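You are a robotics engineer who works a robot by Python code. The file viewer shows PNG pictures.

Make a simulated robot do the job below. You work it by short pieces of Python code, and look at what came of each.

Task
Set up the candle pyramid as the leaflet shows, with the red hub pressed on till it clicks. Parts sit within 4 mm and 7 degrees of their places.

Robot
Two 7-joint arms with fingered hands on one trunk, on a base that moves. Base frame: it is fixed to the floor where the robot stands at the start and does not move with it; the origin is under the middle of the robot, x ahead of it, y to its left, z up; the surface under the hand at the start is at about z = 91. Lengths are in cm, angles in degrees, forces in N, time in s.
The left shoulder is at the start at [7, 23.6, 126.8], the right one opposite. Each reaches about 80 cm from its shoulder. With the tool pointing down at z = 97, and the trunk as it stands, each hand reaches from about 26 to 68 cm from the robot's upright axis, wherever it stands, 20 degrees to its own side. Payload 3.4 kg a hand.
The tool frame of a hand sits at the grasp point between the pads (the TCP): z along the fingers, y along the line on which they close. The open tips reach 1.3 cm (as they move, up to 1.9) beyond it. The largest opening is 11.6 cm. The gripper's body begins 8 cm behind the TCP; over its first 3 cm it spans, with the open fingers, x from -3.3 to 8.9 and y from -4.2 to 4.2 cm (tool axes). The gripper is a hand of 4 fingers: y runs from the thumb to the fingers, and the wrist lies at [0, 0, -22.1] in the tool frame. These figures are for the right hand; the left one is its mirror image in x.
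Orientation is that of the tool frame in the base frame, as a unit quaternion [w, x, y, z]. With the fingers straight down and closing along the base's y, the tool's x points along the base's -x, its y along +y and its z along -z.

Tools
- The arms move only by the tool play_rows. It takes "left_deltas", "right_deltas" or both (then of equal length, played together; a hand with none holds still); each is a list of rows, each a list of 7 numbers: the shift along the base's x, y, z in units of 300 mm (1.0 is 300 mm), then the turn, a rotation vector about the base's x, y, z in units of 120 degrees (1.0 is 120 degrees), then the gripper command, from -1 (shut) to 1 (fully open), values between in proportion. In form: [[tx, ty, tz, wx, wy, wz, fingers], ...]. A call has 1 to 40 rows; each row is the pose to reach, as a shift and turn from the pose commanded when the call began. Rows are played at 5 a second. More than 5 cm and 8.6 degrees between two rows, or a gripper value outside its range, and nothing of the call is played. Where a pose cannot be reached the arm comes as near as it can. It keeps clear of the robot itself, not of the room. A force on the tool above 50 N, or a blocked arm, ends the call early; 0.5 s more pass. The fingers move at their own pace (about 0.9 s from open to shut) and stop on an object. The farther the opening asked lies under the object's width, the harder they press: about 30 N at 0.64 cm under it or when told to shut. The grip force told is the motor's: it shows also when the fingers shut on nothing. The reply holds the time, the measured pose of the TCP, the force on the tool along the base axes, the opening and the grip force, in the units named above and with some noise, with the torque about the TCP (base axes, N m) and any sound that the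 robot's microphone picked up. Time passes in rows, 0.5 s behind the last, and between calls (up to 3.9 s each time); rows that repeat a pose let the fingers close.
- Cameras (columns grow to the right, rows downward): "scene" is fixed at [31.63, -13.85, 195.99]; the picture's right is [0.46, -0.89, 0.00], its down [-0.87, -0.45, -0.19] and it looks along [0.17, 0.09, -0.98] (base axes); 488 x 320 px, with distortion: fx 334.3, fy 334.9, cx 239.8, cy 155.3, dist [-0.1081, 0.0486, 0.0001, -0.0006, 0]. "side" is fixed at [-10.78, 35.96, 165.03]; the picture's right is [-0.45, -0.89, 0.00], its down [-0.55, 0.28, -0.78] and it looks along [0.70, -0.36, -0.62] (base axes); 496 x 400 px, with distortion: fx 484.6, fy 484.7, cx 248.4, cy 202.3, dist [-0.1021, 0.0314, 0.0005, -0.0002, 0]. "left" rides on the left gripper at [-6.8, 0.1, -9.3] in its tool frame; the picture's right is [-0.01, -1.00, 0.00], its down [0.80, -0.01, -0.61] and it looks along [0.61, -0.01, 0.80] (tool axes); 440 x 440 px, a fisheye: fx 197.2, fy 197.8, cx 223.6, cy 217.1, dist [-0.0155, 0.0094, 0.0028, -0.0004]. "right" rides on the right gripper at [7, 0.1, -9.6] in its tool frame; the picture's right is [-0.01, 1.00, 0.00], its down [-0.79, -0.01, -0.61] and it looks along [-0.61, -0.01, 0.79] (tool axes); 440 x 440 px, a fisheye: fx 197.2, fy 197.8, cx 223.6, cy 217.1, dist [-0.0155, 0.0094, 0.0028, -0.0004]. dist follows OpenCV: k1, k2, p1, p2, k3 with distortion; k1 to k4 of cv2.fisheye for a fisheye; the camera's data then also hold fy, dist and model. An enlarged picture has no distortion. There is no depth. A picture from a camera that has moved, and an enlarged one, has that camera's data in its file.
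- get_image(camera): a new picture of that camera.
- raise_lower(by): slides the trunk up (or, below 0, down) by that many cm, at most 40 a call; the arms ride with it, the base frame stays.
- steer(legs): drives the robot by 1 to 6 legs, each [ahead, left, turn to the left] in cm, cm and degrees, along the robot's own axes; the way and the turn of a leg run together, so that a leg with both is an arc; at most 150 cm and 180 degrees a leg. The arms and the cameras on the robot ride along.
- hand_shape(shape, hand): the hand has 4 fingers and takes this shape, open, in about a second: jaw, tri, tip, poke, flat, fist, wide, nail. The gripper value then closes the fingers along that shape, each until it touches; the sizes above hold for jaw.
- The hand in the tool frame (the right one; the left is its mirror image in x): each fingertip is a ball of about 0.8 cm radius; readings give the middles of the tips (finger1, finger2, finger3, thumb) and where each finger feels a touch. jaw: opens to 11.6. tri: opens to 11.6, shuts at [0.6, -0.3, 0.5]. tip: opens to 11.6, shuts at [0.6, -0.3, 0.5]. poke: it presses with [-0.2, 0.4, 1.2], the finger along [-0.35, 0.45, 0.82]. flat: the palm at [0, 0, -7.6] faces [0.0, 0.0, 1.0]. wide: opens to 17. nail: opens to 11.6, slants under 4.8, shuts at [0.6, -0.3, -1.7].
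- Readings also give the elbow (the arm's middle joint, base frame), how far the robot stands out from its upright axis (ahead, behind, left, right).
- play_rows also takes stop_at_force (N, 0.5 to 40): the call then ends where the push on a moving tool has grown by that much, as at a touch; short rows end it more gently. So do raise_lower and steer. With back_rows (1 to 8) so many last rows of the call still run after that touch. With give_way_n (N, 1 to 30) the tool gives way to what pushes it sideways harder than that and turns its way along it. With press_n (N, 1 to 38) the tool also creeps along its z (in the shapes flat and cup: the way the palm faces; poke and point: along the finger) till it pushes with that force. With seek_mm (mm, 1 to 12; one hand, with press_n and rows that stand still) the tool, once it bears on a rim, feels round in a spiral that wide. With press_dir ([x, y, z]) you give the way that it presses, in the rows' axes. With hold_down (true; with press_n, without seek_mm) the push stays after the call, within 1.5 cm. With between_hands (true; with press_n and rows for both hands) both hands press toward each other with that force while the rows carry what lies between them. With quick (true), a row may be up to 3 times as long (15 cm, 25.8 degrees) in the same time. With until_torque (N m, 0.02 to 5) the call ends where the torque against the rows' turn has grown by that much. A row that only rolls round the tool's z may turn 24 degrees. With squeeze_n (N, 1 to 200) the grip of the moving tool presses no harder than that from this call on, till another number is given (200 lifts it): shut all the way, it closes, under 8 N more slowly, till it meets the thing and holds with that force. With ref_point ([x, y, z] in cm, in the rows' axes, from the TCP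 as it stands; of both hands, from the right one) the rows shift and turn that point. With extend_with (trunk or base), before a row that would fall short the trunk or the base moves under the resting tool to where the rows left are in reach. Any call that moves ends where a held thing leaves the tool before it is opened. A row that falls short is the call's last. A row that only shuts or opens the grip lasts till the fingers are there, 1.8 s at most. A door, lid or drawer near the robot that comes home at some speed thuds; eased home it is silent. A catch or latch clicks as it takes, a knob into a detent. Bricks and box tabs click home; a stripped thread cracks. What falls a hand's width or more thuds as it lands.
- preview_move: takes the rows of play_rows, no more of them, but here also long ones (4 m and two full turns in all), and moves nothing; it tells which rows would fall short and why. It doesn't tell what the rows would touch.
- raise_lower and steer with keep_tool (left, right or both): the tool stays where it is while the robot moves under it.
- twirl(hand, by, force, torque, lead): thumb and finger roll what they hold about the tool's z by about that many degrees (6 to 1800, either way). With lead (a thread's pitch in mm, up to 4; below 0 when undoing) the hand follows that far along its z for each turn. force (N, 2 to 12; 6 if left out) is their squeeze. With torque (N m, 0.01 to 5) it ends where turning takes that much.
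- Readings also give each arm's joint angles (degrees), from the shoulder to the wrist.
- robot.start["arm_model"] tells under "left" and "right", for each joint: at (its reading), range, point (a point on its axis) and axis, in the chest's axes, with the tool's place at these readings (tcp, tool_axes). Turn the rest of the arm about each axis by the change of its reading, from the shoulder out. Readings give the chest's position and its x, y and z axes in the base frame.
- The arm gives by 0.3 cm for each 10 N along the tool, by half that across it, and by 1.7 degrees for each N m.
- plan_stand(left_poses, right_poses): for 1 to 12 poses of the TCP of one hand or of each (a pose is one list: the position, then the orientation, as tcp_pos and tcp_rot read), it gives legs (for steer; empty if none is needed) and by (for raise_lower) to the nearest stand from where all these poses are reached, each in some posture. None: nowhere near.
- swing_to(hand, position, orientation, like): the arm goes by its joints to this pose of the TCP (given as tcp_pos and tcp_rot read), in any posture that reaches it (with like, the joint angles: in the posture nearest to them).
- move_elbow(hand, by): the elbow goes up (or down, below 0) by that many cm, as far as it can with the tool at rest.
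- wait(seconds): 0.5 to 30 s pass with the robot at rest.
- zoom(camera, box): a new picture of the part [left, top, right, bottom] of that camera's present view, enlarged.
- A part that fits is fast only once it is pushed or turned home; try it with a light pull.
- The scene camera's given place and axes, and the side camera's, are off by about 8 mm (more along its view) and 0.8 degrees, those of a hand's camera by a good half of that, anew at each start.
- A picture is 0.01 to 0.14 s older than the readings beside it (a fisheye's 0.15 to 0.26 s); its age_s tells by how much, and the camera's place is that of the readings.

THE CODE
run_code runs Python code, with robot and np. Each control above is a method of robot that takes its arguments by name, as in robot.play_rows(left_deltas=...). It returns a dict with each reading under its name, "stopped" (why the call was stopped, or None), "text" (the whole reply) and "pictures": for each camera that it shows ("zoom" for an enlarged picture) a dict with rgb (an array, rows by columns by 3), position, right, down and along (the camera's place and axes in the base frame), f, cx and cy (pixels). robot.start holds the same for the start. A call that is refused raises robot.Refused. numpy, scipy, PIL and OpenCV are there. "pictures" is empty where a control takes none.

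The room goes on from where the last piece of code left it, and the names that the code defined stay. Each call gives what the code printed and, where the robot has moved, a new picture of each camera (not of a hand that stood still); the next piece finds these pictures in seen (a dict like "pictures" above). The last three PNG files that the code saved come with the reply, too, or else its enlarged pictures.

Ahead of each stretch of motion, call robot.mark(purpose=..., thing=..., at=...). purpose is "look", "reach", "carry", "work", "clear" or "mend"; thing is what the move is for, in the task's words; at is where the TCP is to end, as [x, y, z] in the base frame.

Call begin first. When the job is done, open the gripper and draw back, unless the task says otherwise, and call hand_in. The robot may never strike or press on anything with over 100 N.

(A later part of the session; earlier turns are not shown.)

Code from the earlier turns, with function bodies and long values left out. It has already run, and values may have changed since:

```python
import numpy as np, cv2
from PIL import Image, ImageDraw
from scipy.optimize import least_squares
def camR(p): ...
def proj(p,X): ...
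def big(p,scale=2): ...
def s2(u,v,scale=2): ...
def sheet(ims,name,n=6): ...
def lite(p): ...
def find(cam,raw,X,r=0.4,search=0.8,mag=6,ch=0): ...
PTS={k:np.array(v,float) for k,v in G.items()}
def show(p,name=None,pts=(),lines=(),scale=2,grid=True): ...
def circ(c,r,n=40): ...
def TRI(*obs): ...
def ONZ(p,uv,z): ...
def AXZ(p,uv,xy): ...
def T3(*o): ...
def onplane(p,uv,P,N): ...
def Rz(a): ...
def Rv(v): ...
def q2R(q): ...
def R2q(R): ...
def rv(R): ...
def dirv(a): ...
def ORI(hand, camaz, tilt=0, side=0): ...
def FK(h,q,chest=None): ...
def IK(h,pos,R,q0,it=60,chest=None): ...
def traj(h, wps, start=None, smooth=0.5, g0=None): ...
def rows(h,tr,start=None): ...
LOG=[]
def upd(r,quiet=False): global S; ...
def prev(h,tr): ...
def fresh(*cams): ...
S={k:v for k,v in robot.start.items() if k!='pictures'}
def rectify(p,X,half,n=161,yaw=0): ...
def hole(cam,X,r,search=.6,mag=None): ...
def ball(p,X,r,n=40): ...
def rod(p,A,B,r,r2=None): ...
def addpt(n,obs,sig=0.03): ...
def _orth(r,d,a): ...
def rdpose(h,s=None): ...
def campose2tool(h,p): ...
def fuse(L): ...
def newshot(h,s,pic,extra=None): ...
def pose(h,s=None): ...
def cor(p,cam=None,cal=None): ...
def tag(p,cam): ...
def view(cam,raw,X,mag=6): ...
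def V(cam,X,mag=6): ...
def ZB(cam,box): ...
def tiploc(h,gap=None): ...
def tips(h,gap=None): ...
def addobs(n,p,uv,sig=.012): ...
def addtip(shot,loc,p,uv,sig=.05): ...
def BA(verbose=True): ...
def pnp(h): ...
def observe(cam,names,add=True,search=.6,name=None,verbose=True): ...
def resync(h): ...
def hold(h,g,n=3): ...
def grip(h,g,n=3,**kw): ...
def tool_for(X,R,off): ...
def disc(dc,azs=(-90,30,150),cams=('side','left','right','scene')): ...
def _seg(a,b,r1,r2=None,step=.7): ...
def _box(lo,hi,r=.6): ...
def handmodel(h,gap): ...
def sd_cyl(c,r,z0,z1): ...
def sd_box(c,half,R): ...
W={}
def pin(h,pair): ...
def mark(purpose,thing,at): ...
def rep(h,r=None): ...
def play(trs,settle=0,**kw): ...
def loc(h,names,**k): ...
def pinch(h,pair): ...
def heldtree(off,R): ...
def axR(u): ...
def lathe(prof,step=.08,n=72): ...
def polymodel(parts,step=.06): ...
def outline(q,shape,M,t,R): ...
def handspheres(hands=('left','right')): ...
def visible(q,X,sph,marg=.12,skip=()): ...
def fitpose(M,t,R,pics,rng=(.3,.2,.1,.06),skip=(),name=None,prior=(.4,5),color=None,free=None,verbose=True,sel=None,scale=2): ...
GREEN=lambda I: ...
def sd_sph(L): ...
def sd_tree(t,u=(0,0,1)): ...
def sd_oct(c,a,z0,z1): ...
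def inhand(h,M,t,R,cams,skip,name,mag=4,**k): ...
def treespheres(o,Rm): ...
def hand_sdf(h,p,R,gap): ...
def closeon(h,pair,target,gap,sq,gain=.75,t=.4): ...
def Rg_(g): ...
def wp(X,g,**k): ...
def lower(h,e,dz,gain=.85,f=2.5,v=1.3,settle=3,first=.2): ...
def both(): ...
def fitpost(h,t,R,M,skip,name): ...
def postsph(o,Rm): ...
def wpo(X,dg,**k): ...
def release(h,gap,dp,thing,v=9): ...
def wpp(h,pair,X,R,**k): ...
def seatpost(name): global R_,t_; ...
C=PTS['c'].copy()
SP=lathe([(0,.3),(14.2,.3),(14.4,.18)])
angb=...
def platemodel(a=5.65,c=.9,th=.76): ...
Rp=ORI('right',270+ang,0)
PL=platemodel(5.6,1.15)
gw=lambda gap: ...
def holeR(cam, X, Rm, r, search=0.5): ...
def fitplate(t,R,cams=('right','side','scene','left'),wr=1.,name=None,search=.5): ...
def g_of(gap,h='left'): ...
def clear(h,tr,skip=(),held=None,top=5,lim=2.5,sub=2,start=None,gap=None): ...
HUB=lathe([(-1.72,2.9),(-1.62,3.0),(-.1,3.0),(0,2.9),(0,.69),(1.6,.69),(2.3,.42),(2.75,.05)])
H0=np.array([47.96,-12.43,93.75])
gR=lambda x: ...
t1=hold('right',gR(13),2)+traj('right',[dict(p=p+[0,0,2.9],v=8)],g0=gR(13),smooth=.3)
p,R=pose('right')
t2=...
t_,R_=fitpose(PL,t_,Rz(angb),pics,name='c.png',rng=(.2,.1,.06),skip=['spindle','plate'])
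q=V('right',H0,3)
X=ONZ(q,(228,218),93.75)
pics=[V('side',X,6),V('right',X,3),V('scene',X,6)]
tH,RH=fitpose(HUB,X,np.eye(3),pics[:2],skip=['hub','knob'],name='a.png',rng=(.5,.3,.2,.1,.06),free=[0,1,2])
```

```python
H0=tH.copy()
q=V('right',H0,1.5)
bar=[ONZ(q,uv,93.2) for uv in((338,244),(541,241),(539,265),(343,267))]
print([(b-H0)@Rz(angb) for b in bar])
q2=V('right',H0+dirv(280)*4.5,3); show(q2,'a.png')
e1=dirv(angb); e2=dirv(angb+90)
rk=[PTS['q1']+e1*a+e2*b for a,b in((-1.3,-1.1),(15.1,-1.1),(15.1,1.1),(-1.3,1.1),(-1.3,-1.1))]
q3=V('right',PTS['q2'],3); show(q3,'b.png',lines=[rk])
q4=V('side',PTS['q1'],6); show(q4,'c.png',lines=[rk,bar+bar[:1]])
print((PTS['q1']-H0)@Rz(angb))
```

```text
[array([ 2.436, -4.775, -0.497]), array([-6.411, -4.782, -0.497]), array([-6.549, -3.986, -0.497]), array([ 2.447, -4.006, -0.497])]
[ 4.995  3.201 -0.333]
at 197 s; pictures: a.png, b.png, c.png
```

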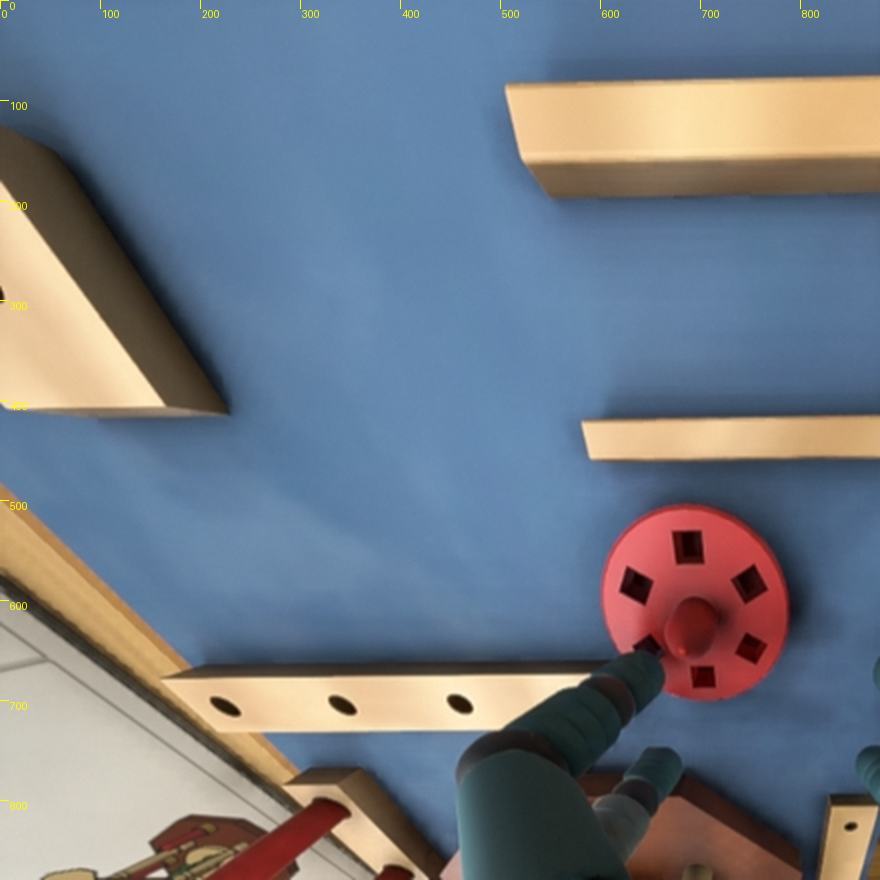

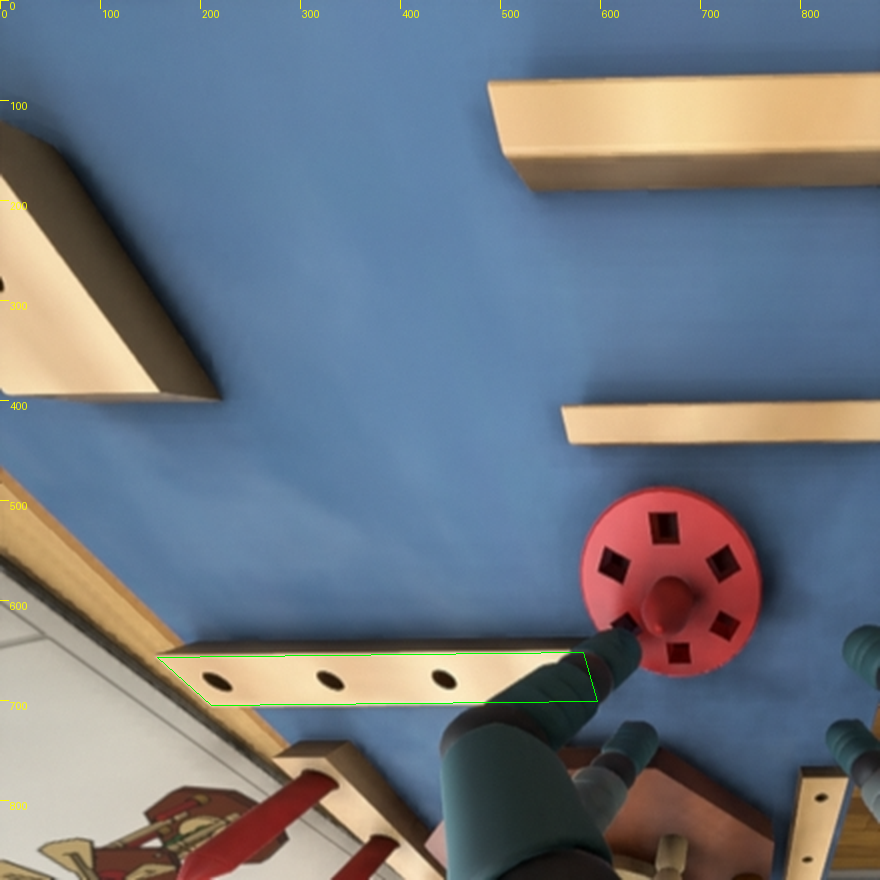

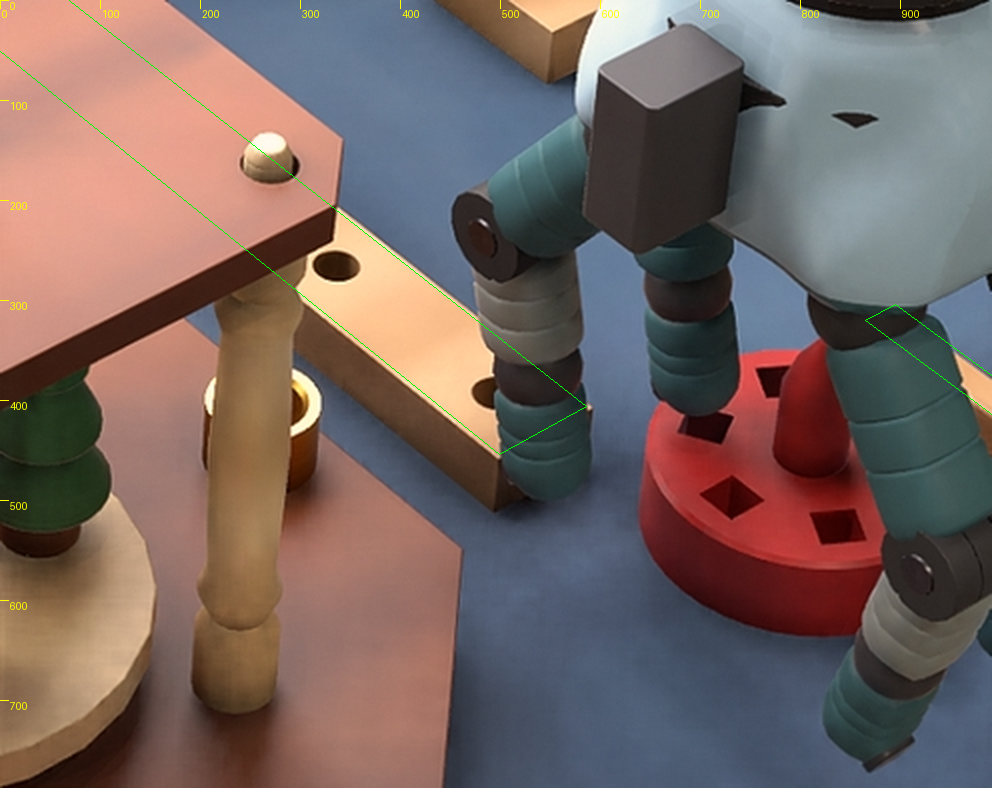

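```python
W['hub']=sd_cyl(H0,3.0,92,93.72); W['knob']=sd_cyl(H0,.69,93,96.5)
W['prack']=sd_box(list((PTS['q1']+PTS['q4'])[:2]/2)+[92.7],[8.3,1.12,.67],Rz(angb))
W['bar1']=sd_box(list((H0+Rz(angb)@[-2.03,-4.39,0])[:2])+[92.6],[4.5,.4,.6],Rz(angb))
W['bar2']=sd_box(list((H0+Rz(angb)@[-2.03,-9.4,0])[:2])+[92.6],[4.5,.4,.6],Rz(angb))
Rh_=ORI('right',263.6,0); p,R=pose('right')
tr=traj('right',[dict(p=H0+[0,0,2.0],R=Rh_,g=gR(6.0),v=7,w=25),dict(p=H0+[0,0,1.6],g=gR(5.8),v=2)],smooth=.4)
clear('right',tr); clear('right',traj('right',[dict(p=H0+[0,0,-.1])],start=tr[-1][:2],g0=gR(5.8)),start=tr[-1][:2],top=8)
mark('reach','red hub',H0+[0,0,-.1]); r=play({'right':tr},settle=3); both()
pics=[V('side',H0,6),V('right',H0,3)]
tH,RH=fitpose(HUB,H0,np.eye(3),pics,skip=['hub','knob'],name='a.png',rng=(.3,.2,.1,.06),free=[0,1,2])
show(V('right',H0,2),'b.png'); print(tH-pose('right')[0])
```

```text
clearance (7 rows): A/knob 0.6@1, A/hub 0.7@0, B/hub 0.8@6, B/prack 1.0@3, A/bar1 1.2@6
clearance (3 rows): A/mat 0.2@2, B/mat 0.2@2, A/hub 0.4@1, B/hub 0.4@1, A/bar1 0.4@2, B/prack 0.5@2
t 199.3 right stopped:  | pos [50.89, -15.09, 95.2] F [-0.22, 0.11, -0.03] T [0.02, 0.0, 0.01] gap 5.85 grip 0.1
  q [77.4, 36.3, -90.0, 88.6, -100.0, 82.3, 59.4] elbow [30.14, -37.53, 122.02] chest z 127.2
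  est [ 50.848 -15.189  95.278] est-aim [ 0.028  0.086 -0.019] rot err [0.043 0.111 0.024]
pnp right 2 [-0.022  0.034 -0.031  0.064  0.048  0.005] max res 0.8
  located [ 50.825 -15.155  95.247] -aim [ 0.006  0.12  -0.051] [0.107 0.159 0.028]
pnp left 5 [ 0.022 -0.009  0.041 -0.013 -0.077  0.022] max res 0.4
  located [ 47.003  21.12  113.916] -aim [ 0.003  0.12  -0.084] [-0.217 -0.165  0.227]
fit [ 50.811 -15.294  93.692] axis [0. 0. 1.] tilt 0.0 n [112, 155] med [0.017, 0.008]
[-0.015 -0.139 -1.555]
at 199 s; pictures: scene, right, side, a.png, b.png
```

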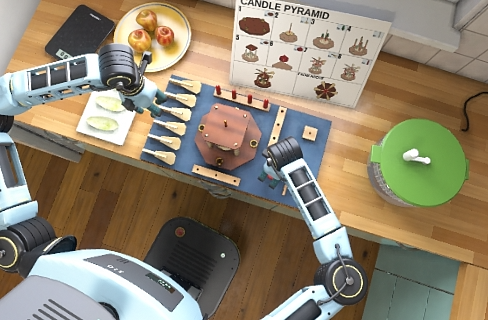

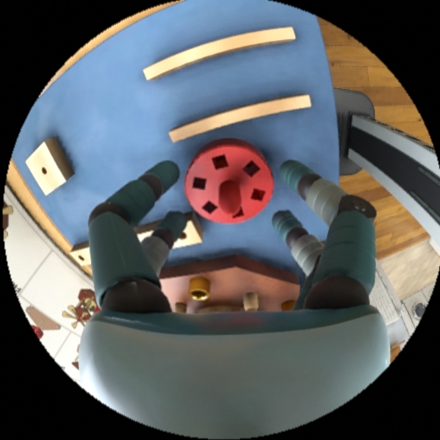

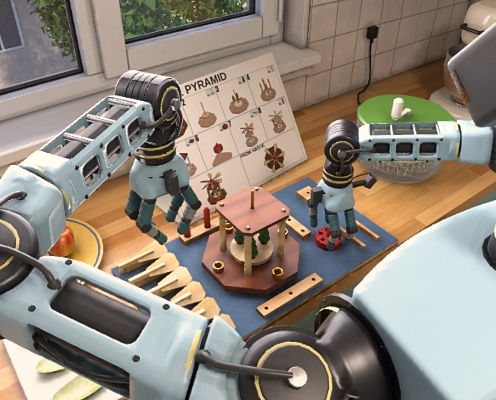

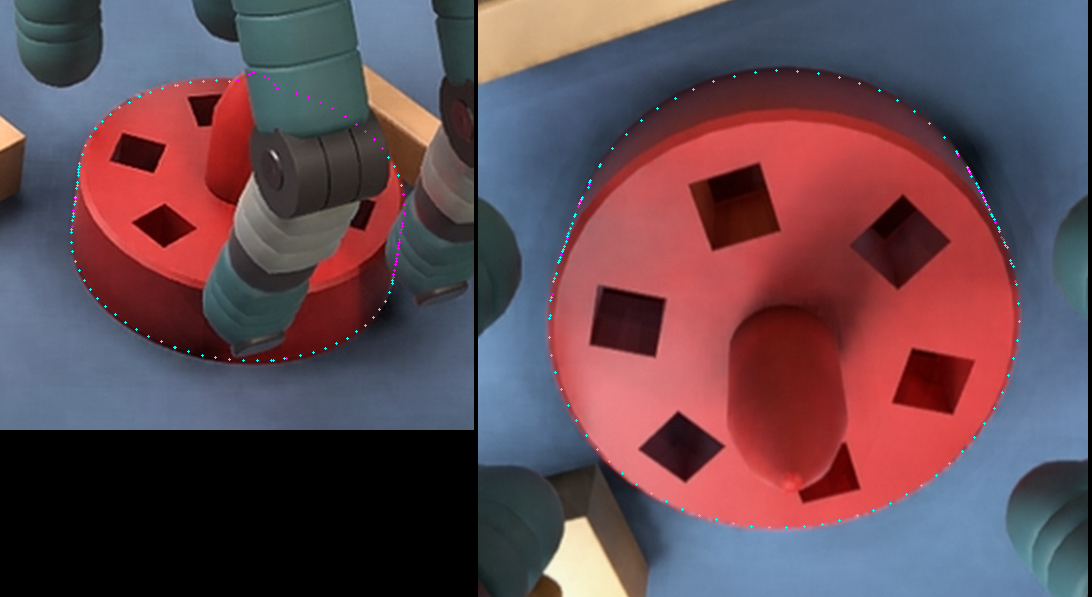

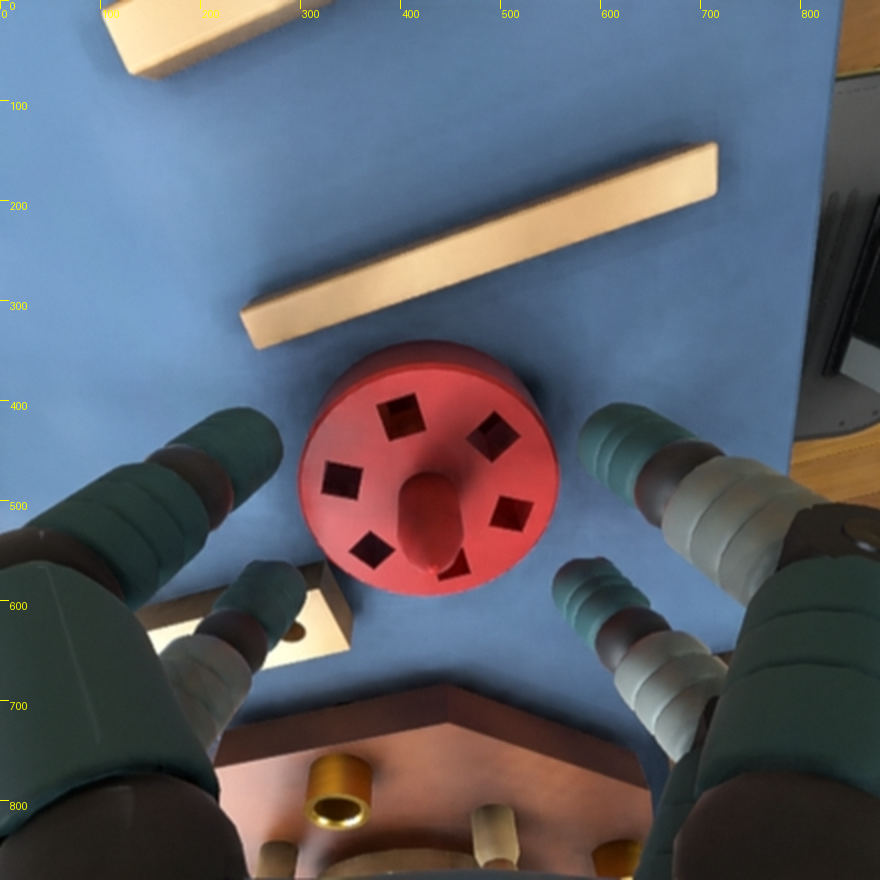

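```python
H0=tH.copy(); p,R=pose('right')
dl=(H0-p)*[.9,.9,0]
tr=traj('right',[dict(p=p+dl+[0,0,-.3],t=.3),dict(p=p+dl+[0,0,H0[2]-.03-p[2]],v=3)],smooth=.2)
r=play({'right':tr},settle=1,stop_at_force=4)
if not r['stopped']:
    r=grip('right',-1,2,squeeze_n=7.5); print(S['right_fingertips']); both()
    pics=[V('side',H0,6),V('right',H0,3)]
    tH,RH=fitpose(HUB,H0,np.eye(3),pics,skip=['hub','knob'],name='a.png',rng=(.3,.2,.1,.06))
    p,R=pose('right'); print('in tool',R.T@(tH-p),R.T@RH[:,2]); show(V('right',H0,2),'b.png')
```

```text
t 200.8 right stopped:  | pos [50.83, -15.32, 93.72] F [-0.5, 0.1, -0.4] T [-0.02, 0.03, 0.01] gap 5.85 grip 0.0
  q [76.1, 36.0, -90.6, 87.4, -100.9, 80.6, 58.8] elbow [30.01, -37.34, 121.51] chest z 127.2
  est [ 50.825 -15.283  93.669] est-aim [ 0.013 -0.003  0.007] rot err [-0.009 -0.021  0.024]
t 202.0 right stopped:  | pos [50.82, -15.32, 93.71] F [-0.11, 0.26, -0.2] T [0.03, 0.02, -0.05] gap 4.26 grip 7.1
  q [76.1, 36.0, -90.6, 87.4, -101.0, 80.6, 58.9] elbow [30.16, -37.35, 121.39] chest z 127.2
  | right_touch: [[1.64, 2.51, 0.48], [-1.6, 2.47, 0.49], [-1.69, -2.46, 0.49], [1.63, -2.4, 0.33]]
[[1.91, 2.99, 0.54], [-1.92, 3.04, 0.49], [-1.89, -2.89, 0.52], [1.9, -3.01, 0.43]]
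pnp right 2 [ 0.056 -0.019  0.036  0.013 -0.098 -0.111] max res 0.7
  located [ 50.881 -15.302  93.705] -aim [ 0.069 -0.022  0.044] [ 0.003 -0.119 -0.087]
pnp left 5 [ 0.028 -0.012  0.035 -0.008 -0.076  0.02 ] max res 0.4
  located [ 47.009  21.117 113.91 ] -aim [ 0.009  0.117 -0.09 ] [-0.212 -0.164  0.223]
fit [ 50.796 -15.281  93.734] axis [-0.031  0.016  0.999] tilt 2.0 n [94, 93] med [0.009, 0.011]
in tool [-0.012  0.087 -0.029] [-0.014  0.034 -0.999]
at 202 s; pictures: scene, right, side, a.png, b.png
```

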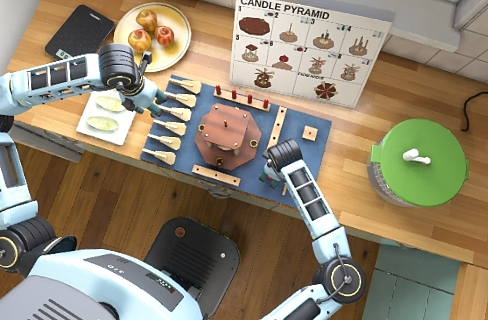

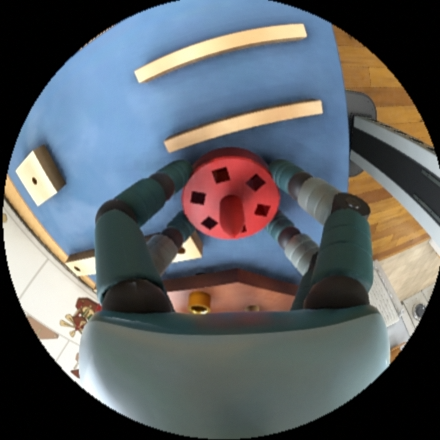

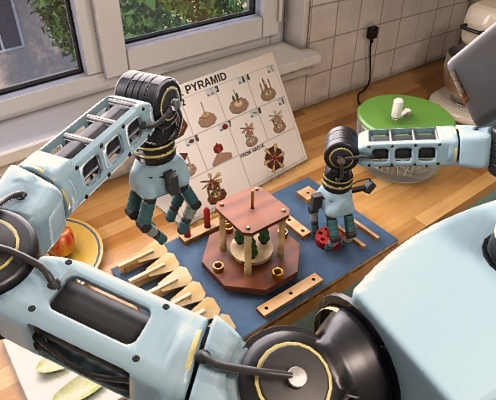

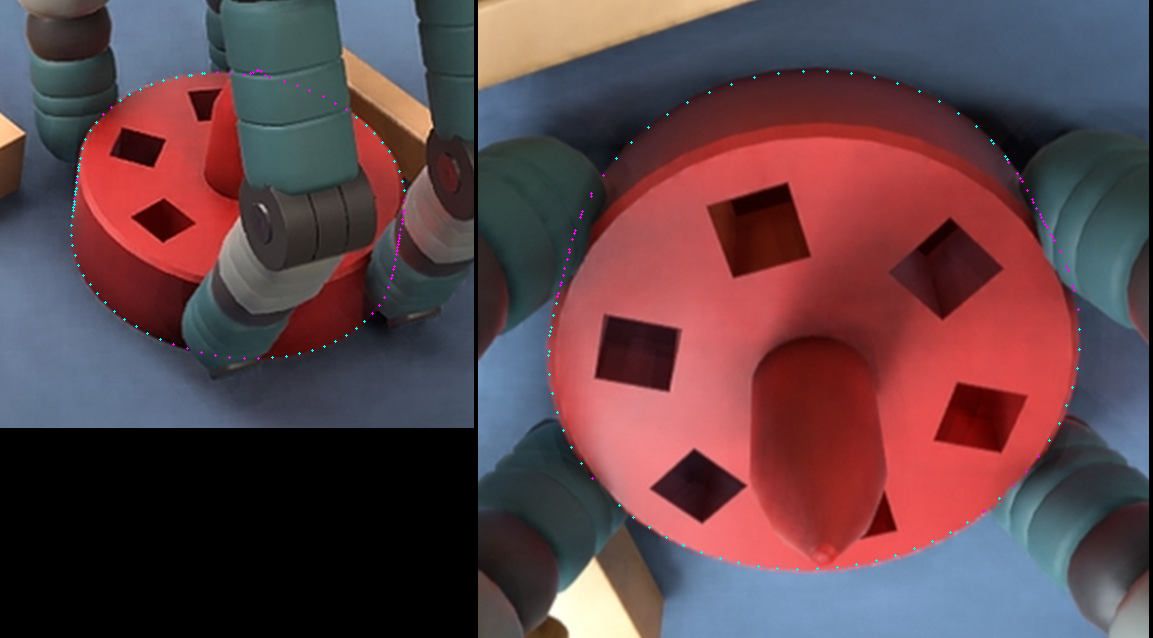

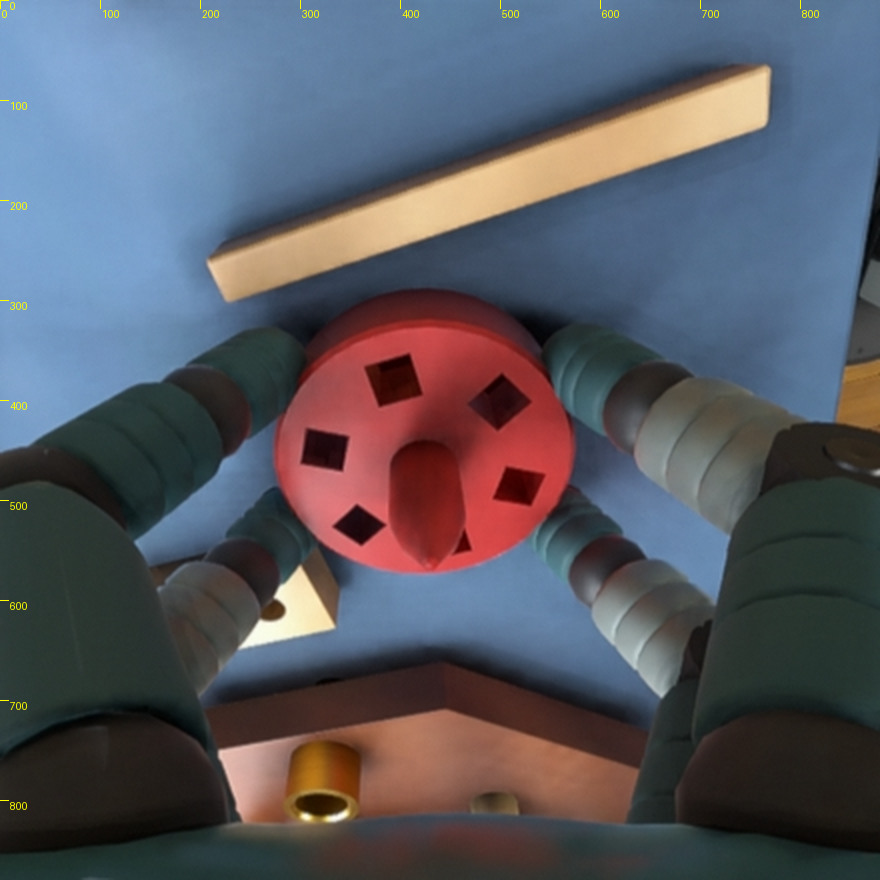

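```python
HUBP=dict(r=2.0,a=.435)
def hubedges(r=None,a=None,ks=range(6)):
    r=r or HUBP['r']; a=a or HUBP['a']; X=[];T=[];U=[];K=[]
    for k in ks:
        Rk=Rz(60*k)
        for j in range(4):
            Rj=Rz(90*j)
            for s in np.linspace(-.62,.62,6):
                X.append(Rk@(np.array([r,0,0])+Rj@[a,s*a,0])); T.append(Rk@Rj@[0,1.,0]); U.append(Rk@Rj@[-1.,0,0]); K.append(k)
    return np.array(X),np.array(T),np.array(U),np.array(K)
def edgehits(p,X,T,U,rg,gray=None,thr=3.):
    q=cor(p); g=gray if gray is not None else cv2.GaussianBlur(cv2.cvtColor(p['rgb'].astype(np.float32)/255,cv2.COLOR_RGB2Lab)[...,0],(0,0),.7)
    uv=proj(q,X); tg=proj(q,X+T*.01)-uv; n=np.stack([-tg[:,1],tg[:,0]],1); n/=np.linalg.norm(n,axis=1)[:,None]
    n*=np.sign(((proj(q,X+U*.01)-uv)*n).sum(1))[:,None]
    k=q['f']/np.mean((X-q['position'])@camR(q)[:,2]); w=max(rg*k,1.5); s=np.arange(-w-1,w+1.01,.2)
    P=(uv[:,None]+n[:,None]*s[None,:,None]).astype(np.float32); I=cv2.remap(g,P[...,0],P[...,1],cv2.INTER_LINEAR)
    E=I[:,:-10]-I[:,10:]; s=s[5:-5]; j=np.argmax(E*np.exp(-.5*(s/w/1.3)**2),1); e=E[np.arange(len(j)),j]
    ok=(e>thr)&(j>0)&(j<len(s)-1)&(uv.min(1)>4)&(uv[:,0]<g.shape[1]-5)&(uv[:,1]<g.shape[0]-5)
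    return ok,uv+n*s[j][:,None],n,k,np.clip(e/10,0,1)
def knobfree(q,Xw,t,R):
    o=q['position']; D=o-Xw; D/=np.linalg.norm(D,axis=1)[:,None]; ok=np.ones(len(Xw),bool)
    for s in np.arange(.2,5,.15):
        L=(Xw+D*s-t)@R; rr=np.interp(L[:,2],[0,1.6,2.3,2.8],[.75,.75,.5,.1],right=-1); ok&=np.hypot(L[:,0],L[:,1])>rr
    return ok
def fithub(t,R,pics,ks=range(6),rng=(.3,.2,.1,.06),free=(0,1,2,3,4,5),name=None,shape=False,prior=(.5,4),occ=None,verbose=True):
    t=np.array(t,float); t0=t.copy(); R0_=R.copy(); free=list(free); sph=handspheres(); Q=[cor(p) for p in pics]; r,a=HUBP['r'],HUBP['a']
    for rg in rng:
        X,T,U,K=hubedges(r,a,ks); D=[]
        for p,q in zip(pics,Q):
            Xw=X@R.T+t; ok,uv,n,k,w=edgehits(p,Xw,T@R.T,U@R.T,rg)
            ok&=knobfree(q,Xw,t,R)&visible(q,Xw,sph,skip=list(W))
            if occ is not None: ok&=occ(q,Xw)
            D.append((q,ok,uv,n,k,w))
        def f(x,split=False):
            v=np.zeros(6); v[free]=x[:len(free)]; Rn=R@Rv(v[3:]); tn=t+v[:3]
            rr,aa=(r+x[-2],a+x[-1]) if shape else (r,a); Xm=hubedges(rr,aa,ks)[0] if shape else X
            out=[((proj(q,Xm[ok]@Rn.T+tn)-uv[ok])*n[ok]).sum(1)/k*w[ok]/.015 if ok.any() else np.zeros(0) for q,ok,uv,n,k,w in D]
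            if split: return out,tn,Rn,rr,aa
            return np.concatenate(out+[(tn-t0)/prior[0],rv(Rn@R0_.T)/prior[1]])
        s_=least_squares(f,np.zeros(len(free)+2*shape),loss='cauchy',f_scale=max(rg/.06,1)); out,t,R,r,a=f(s_.x,True)
    yaw=np.degrees(np.arctan2(R[1,0],R[0,0]))
    if verbose: print('hub',t,'axis',R[:,2],'yaw %.2f'%yaw,'r,a %.3f %.3f'%(r,a),'n',[len(o) for o in out],'med',[round(float(np.median(np.abs(o))*.015),3) if len(o) else None for o in out])
    if name:
        ims=[]
        for p,(q,ok,uv,n,k,w) in zip(pics,D):
            im=np.array(big(p,2)); u2=(proj(q,hubedges(r,a,ks)[0]@R.T+t)+.5)*2-.5
            for u,o in zip(u2,ok): cv2.circle(im,(int(round(u[0])),int(round(u[1]))),1,(0,255,255) if o else (255,0,255),-1)
            lo=np.maximum(u2.min(0)-110,0).astype(int); hi=(u2.max(0)+110).astype(int); ims.append(im[lo[1]:hi[1],lo[0]:hi[0]])
        H=max(a_.shape[0] for a_ in ims); Image.fromarray(np.hstack([np.pad(a_,((0,H-a_.shape[0]),(0,4),(0,0))) for a_ in ims])).save(name)
    return t,R
pr=V('right',H0,4); ps=V('side',H0,6)
t1,R1=fithub(H0,Rz(40),[pr,ps],shape=True,name='a.png')
t1,R1=fithub(H0,Rz(40),[pr])
t2,R2=fithub(H0,Rz(40),[pr,ps])
p,R=pose('right'); print(R.T@(t1-p),R.T@R1[:,2]); print(R.T@(t2-p),R.T@R2[:,2])
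```

```text
hub [ 50.827 -15.301  93.793] axis [-0.005  0.001  1.   ] yaw 40.01 r,a 1.995 0.424 n [128, 60] med [0.003, 0.007]
hub [ 50.827 -15.263  93.73 ] axis [-0.003  0.004  1.   ] yaw 40.04 r,a 2.000 0.435 n [128] med [0.008]
hub [ 50.83  -15.303  93.795] axis [-0.003  0.005  1.   ] yaw 39.97 r,a 2.000 0.435 n [128, 61] med [0.01, 0.007]
[-0.033  0.058 -0.025] [-0.006  0.005 -1.   ]
[ 0.006  0.05  -0.089] [-0.007  0.005 -1.   ]
at 202 s; pictures: a.png
```

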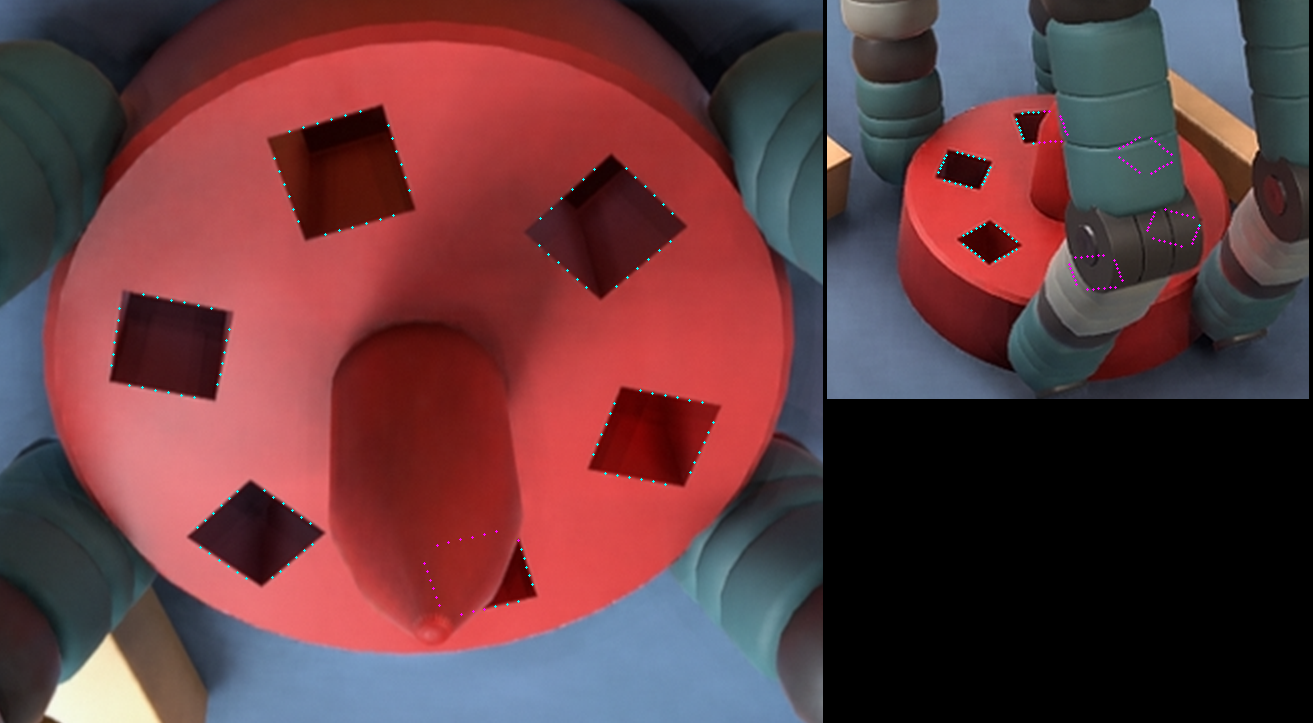

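```python
HUBP.update(r=1.997,a=.425)
t2,R2=fithub(H0,Rz(40),[pr,ps]); p,R=pose('right'); o_t=R.T@(t2-p); R_t=R.T@R2
def fitspindle(name=None,cams=('side','scene','left'),zmin=10.6,zmax=15):
    t=C+[0,0,1.56]
    pics=[V(c,t+[0,0,12],6 if c!='right' else 4) for c in cams]
    t_,R_=fitpose(SP,t,np.eye(3),pics,skip=['disc','spindle','plate'],name=name,rng=(.3,.2,.1,.06),sel=lambda X:(X[:,2]>zmin)&(X[:,2]<zmax),prior=(.05,2)); tip=t_+R_[:,2]*14.4; print('spindle tip',tip); return tip
SPT=fitspindle('a.png')
Rs=Rz(25)@R_t.T; tgt=SPT+[0,0,.4+1.75]
for n in('hub','knob'): del W[n]
tr=traj('right',[dict(p=p+[0,0,1.5],v=6),dict(p=p+[0,.5,9],v=15),wpo(tgt+[-.8,-11,.2],0,v=16),wpo(tgt+[0,-.3,1.0],0,v=13),wpo(tgt+[0,0,.8],0,v=3),wpo(tgt,0,v=2.5)],smooth=.6)
heldH=np.array([np.r_[o_t+R_t@(dirv(a)*rr+[0,0,z]),.4] for a in range(0,360,20) for rr in(0,1.3,2.6) for z in(-.4,-1.35)])
clear('right',tr,held=heldH,gap=4.3,top=8); prev('right',tr)
```

```text
hub [ 50.828 -15.301  93.793] axis [-0.004  0.002  1.   ] yaw 40.01 r,a 1.997 0.425 n [128, 60] med [0.003, 0.007]
fit [53.266  2.428 95.814] axis [-0.007  0.001  1.   ] tilt 0.4 n [99, 33, 56] med [0.008, 0.013, 0.028]
spindle tip [ 53.167   2.436 110.214]
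clearance (17 rows): held/mat 0.0@0, held/spindle 0.2@16, B/prack 0.3@0, A/mat 0.4@0, B/mat 0.4@0, A/bar1 0.5@0, held/bar1 1.0@0, held/prack 1.1@1
17 rows; every row is in reach
at 202 s; pictures: scene, side, a.png
```

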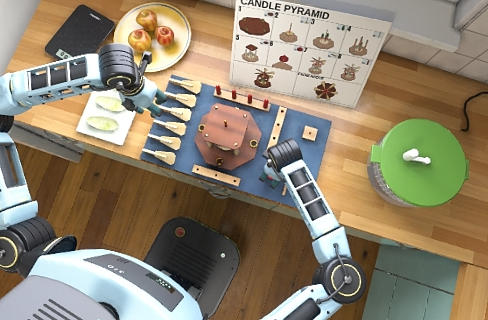

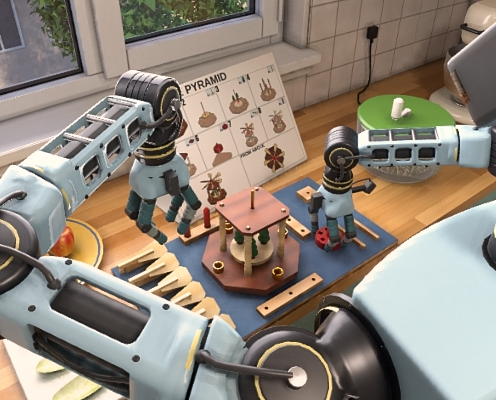

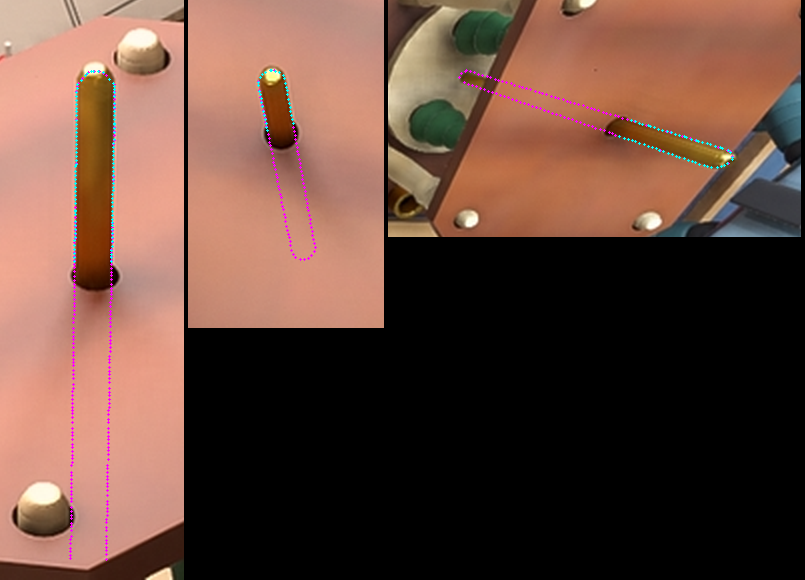

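```python
SPT=np.array([53.18,2.43,110.36]); tgt=SPT+[0,0,.45+1.75]
tr=traj('right',[dict(p=p+[0,0,1.5],v=6),dict(p=p+[0,.5,9],v=15),wpo(tgt+[-.8,-11,.2],0,v=16),wpo(tgt+[0,-.3,1.0],0,v=13),wpo(tgt+[0,0,.8],0,v=3),wpo(tgt,0,v=2.5)],smooth=.6)
mark('carry','red hub',tr[-1][0]-[0,0,2]); r=play({'right':tr},settle=4,squeeze_n=22); print(S['right_fingertips']); both(); p,R=pose('right')
t_=p+R@o_t; R_=R@R_t
pics=[V('right',t_,4),V('side',t_,6),V('left',t_,6)]
t1,R1=fithub(t_,R_,pics[:1]); print(R.T@(t1-p),R.T@R1[:,2])
t3,R3=fithub(t_,R_,pics[1:])
t2,R2=fithub(t_,R_,pics,name='a.png'); print('bottom - tip',t2-R2[:,2]*1.75-SPT)
show(V('side',t_-[0,0,2],6),'b.png'); show(V('left',t_-[0,0,2],5),'c.png')
```

```text
t 207.8 right stopped:  | pos [53.08, 2.28, 112.63] F [0.09, 0.09, -0.25] T [0.02, -0.01, 0.02] gap 4.14 grip 22.0
  q [94.7, 1.6, -81.9, 58.9, -90.3, 99.4, 78.9] elbow [34.44, -21.49, 129.88] chest z 127.2
  | right_touch: [[1.59, 2.42, 0.44], [-1.57, 2.53, 0.38], [-1.57, -2.46, 0.38], [1.72, -2.25, 0.42]]
  est [ 53.142   2.386 112.515] est-aim [-0.089 -0.029  0.042] rot err [-0.222 -0.153  0.239]
[[1.89, 2.74, 0.43], [-1.91, 2.87, 0.43], [-1.87, -2.77, 0.37], [1.88, -2.72, 0.45]]
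pnp right 8 [-0.004 -0.013  0.01  -0.014  0.034 -0.033] max res 0.5
  located [ 53.138   2.373 112.525] -aim [-0.093 -0.042  0.052] [-0.236 -0.119  0.206]
pnp left 5 [-0.027  0.012  0.071 -0.051  0.042 -0.006] max res 0.6
  located [ 47.025  21.199 113.905] -aim [ 0.025  0.199 -0.095] [-0.249 -0.139  0.218]
hub [ 53.087   2.387 112.651] axis [-0.004  0.015  1.   ] yaw 24.24 r,a 1.997 0.425 n [126] med [0.003]
[ 0.006  0.053 -0.127] [-0.012  0.011 -1.   ]
hub [ 53.077   2.426 112.603] axis [-0.007  0.015  1.   ] yaw 24.40 r,a 1.997 0.425 n [24, 111] med [0.035, 0.007]
hub [ 53.089   2.42  112.599] axis [-0.005  0.012  1.   ] yaw 24.35 r,a 1.997 0.425 n [126, 25, 111] med [0.005, 0.028, 0.007]
bottom - tip [-0.083 -0.031  0.49 ]
at 208 s; pictures: scene, right, side, a.png, b.png, c.png
```

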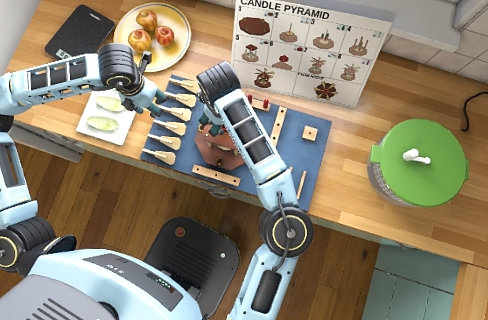

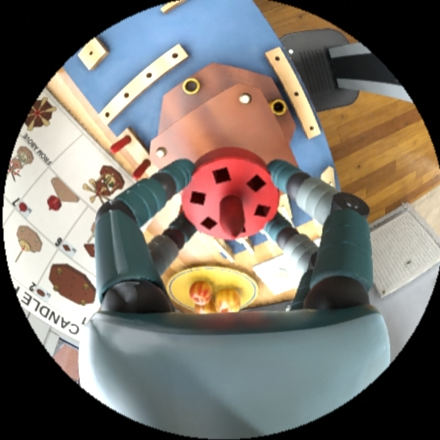

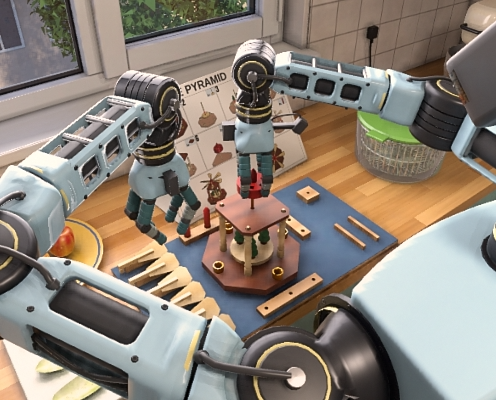

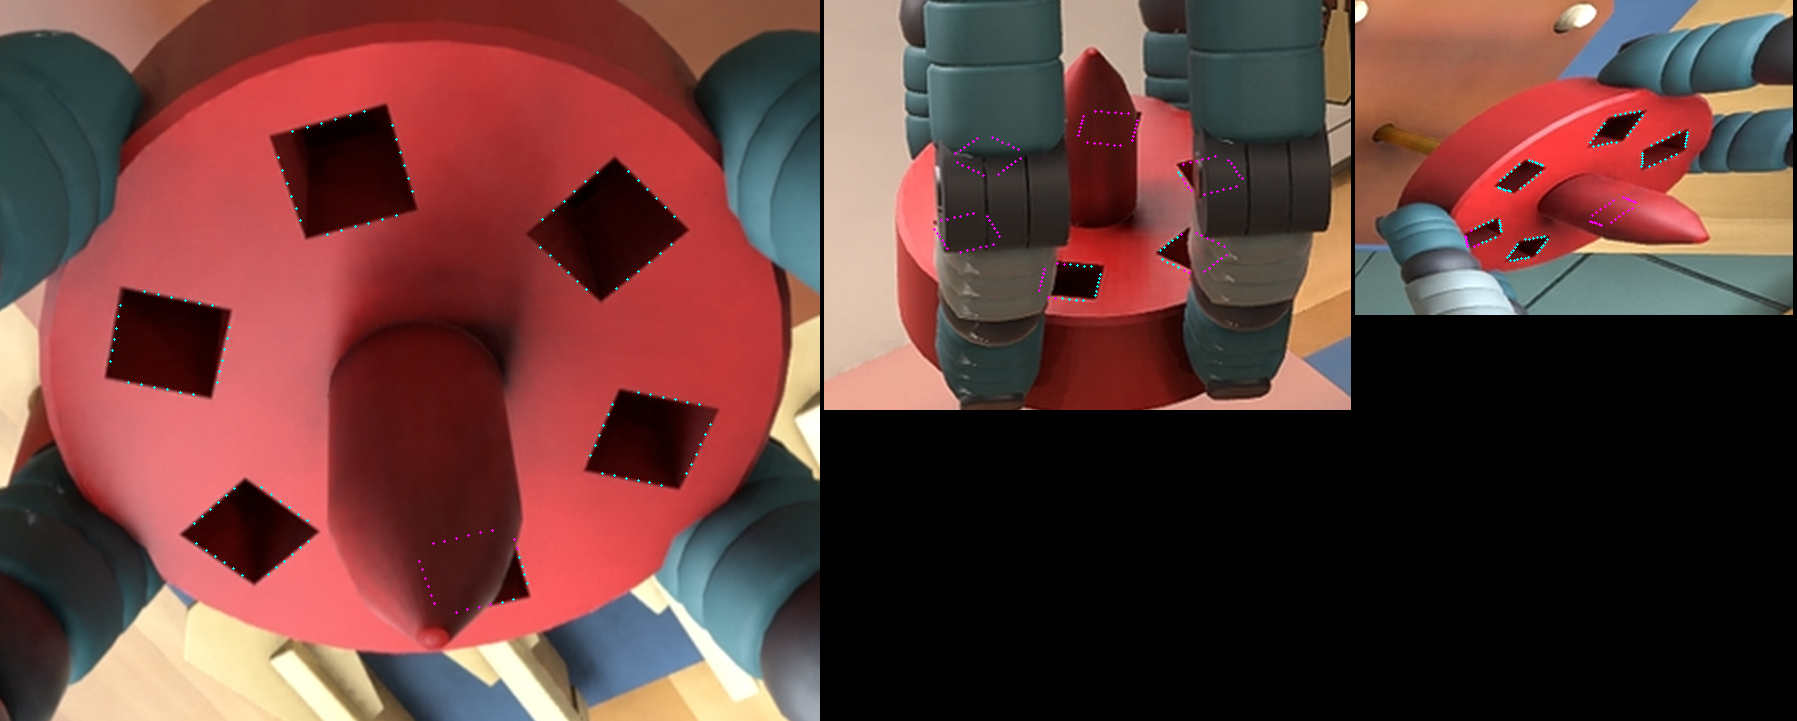

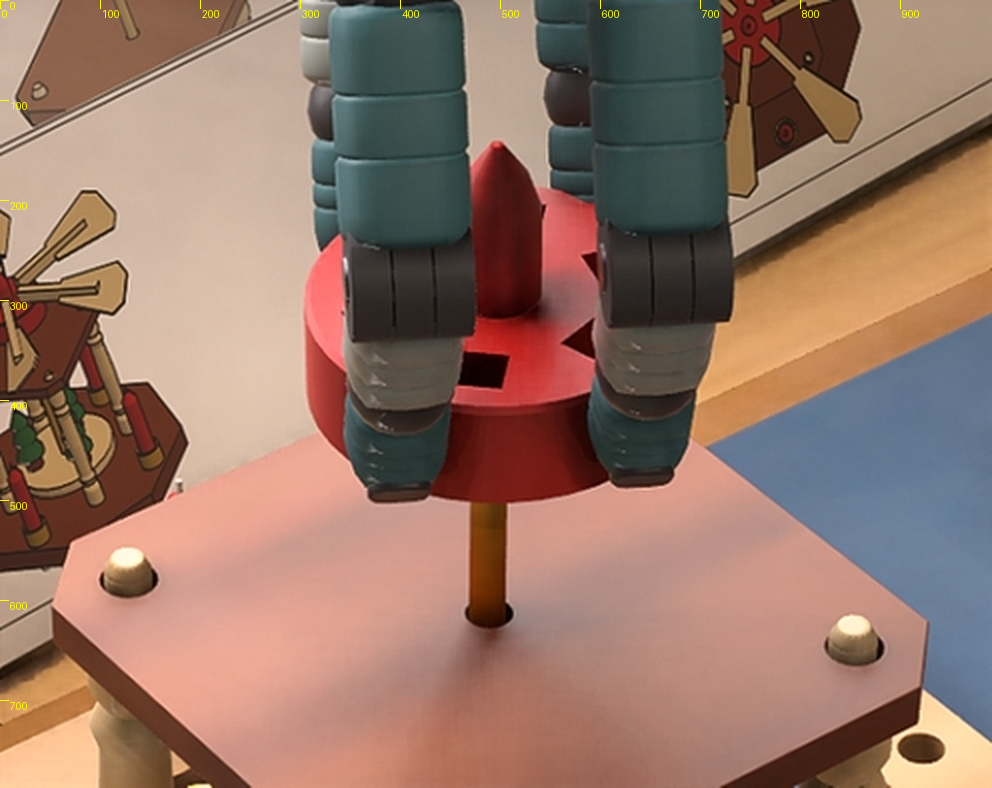

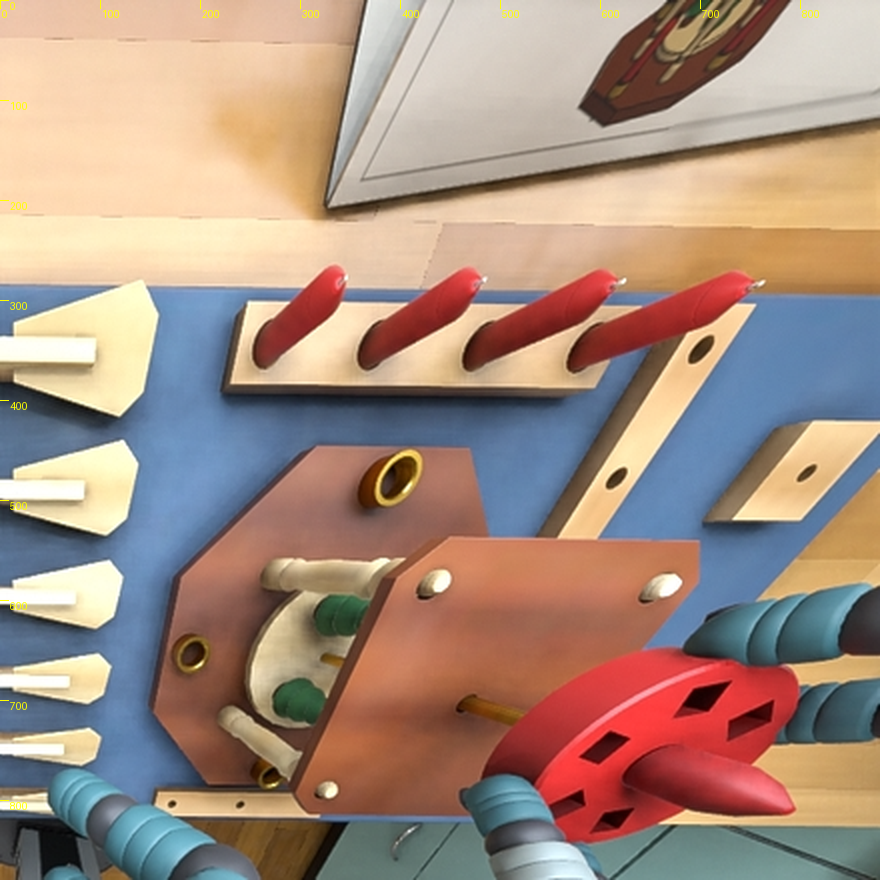

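```python
p,R=pose('right'); dl=np.array([.08,.01,0]); Rn=Rv([.65,.28,.5])@R
tr=traj('right',[dict(p=p+dl+[0,0,-.2],R=Rn,t=.4),dict(p=p+dl+[0,0,-3.0],v=1.3)],smooth=.2)
r=play({'right':tr},settle=2,stop_at_force=3); both(); p,R=pose('right')
t_=p+R@o_t; R_=R@R_t
pics=[V('right',t_,4),V('side',t_,6),V('left',t_,6)]
t1,R1=fithub(t_,R_,pics[:1]); print(R.T@(t1-p),R.T@R1[:,2])
t2,R2=fithub(t_,R_,pics); print('bottom - tip',t2-R2[:,2]*1.75-SPT)
show(V('side',t_-[0,0,2],6),'b.png')
```

```text
t 210.9 right stopped: stopped in row 13 (right hand): the force on the tool changed by as much as was asked; the | pos [53.25, 2.45, 110.21] F [0.4, 0.6, -0.2] T [-0.07, 0.0, 0.0] gap 4.14 grip 22.5
  q [92.4, 2.5, -82.8, 60.1, -91.1, 96.8, 79.0] elbow [34.47, -21.77, 128.82] chest z 127.19
  | right_touch: [[1.62, 2.4, 0.39], [-1.62, 2.51, 0.36], [-1.6, -2.37, 0.4], [1.56, -2.38, 0.45]]
  | heard: snap
  est [ 53.264   2.433 110.248] est-aim [0.046 0.049 0.724] rot err [ 0.273  0.006 -0.572]
pnp right 8 [ 0.052 -0.039  0.032 -0.078 -0.1    0.072] max res 0.4
  located [ 53.316   2.394 110.28 ] -aim [0.098 0.01  0.756] [ 0.195 -0.095 -0.5  ]
pnp left 5 [-0.04  -0.006  0.077 -0.041  0.065  0.002] max res 0.3
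  located [ 47.049  21.191 113.883] -aim [ 0.049  0.191 -0.117] [-0.241 -0.102  0.226]
hub [ 53.283   2.414 110.41 ] axis [ 0.005 -0.     1.   ] yaw 24.60 r,a 1.997 0.425 n [126] med [0.002]
[-0.009  0.039 -0.129] [-0.014  0.006 -1.   ]
hub [ 53.283   2.448 110.36 ] axis [ 0.005 -0.005  1.   ] yaw 24.73 r,a 1.997 0.425 n [126, 28, 113] med [0.006, 0.025, 0.019]
bottom - tip [ 0.093  0.026 -1.75 ]
at 211 s; pictures: scene, right, side, b.png
```

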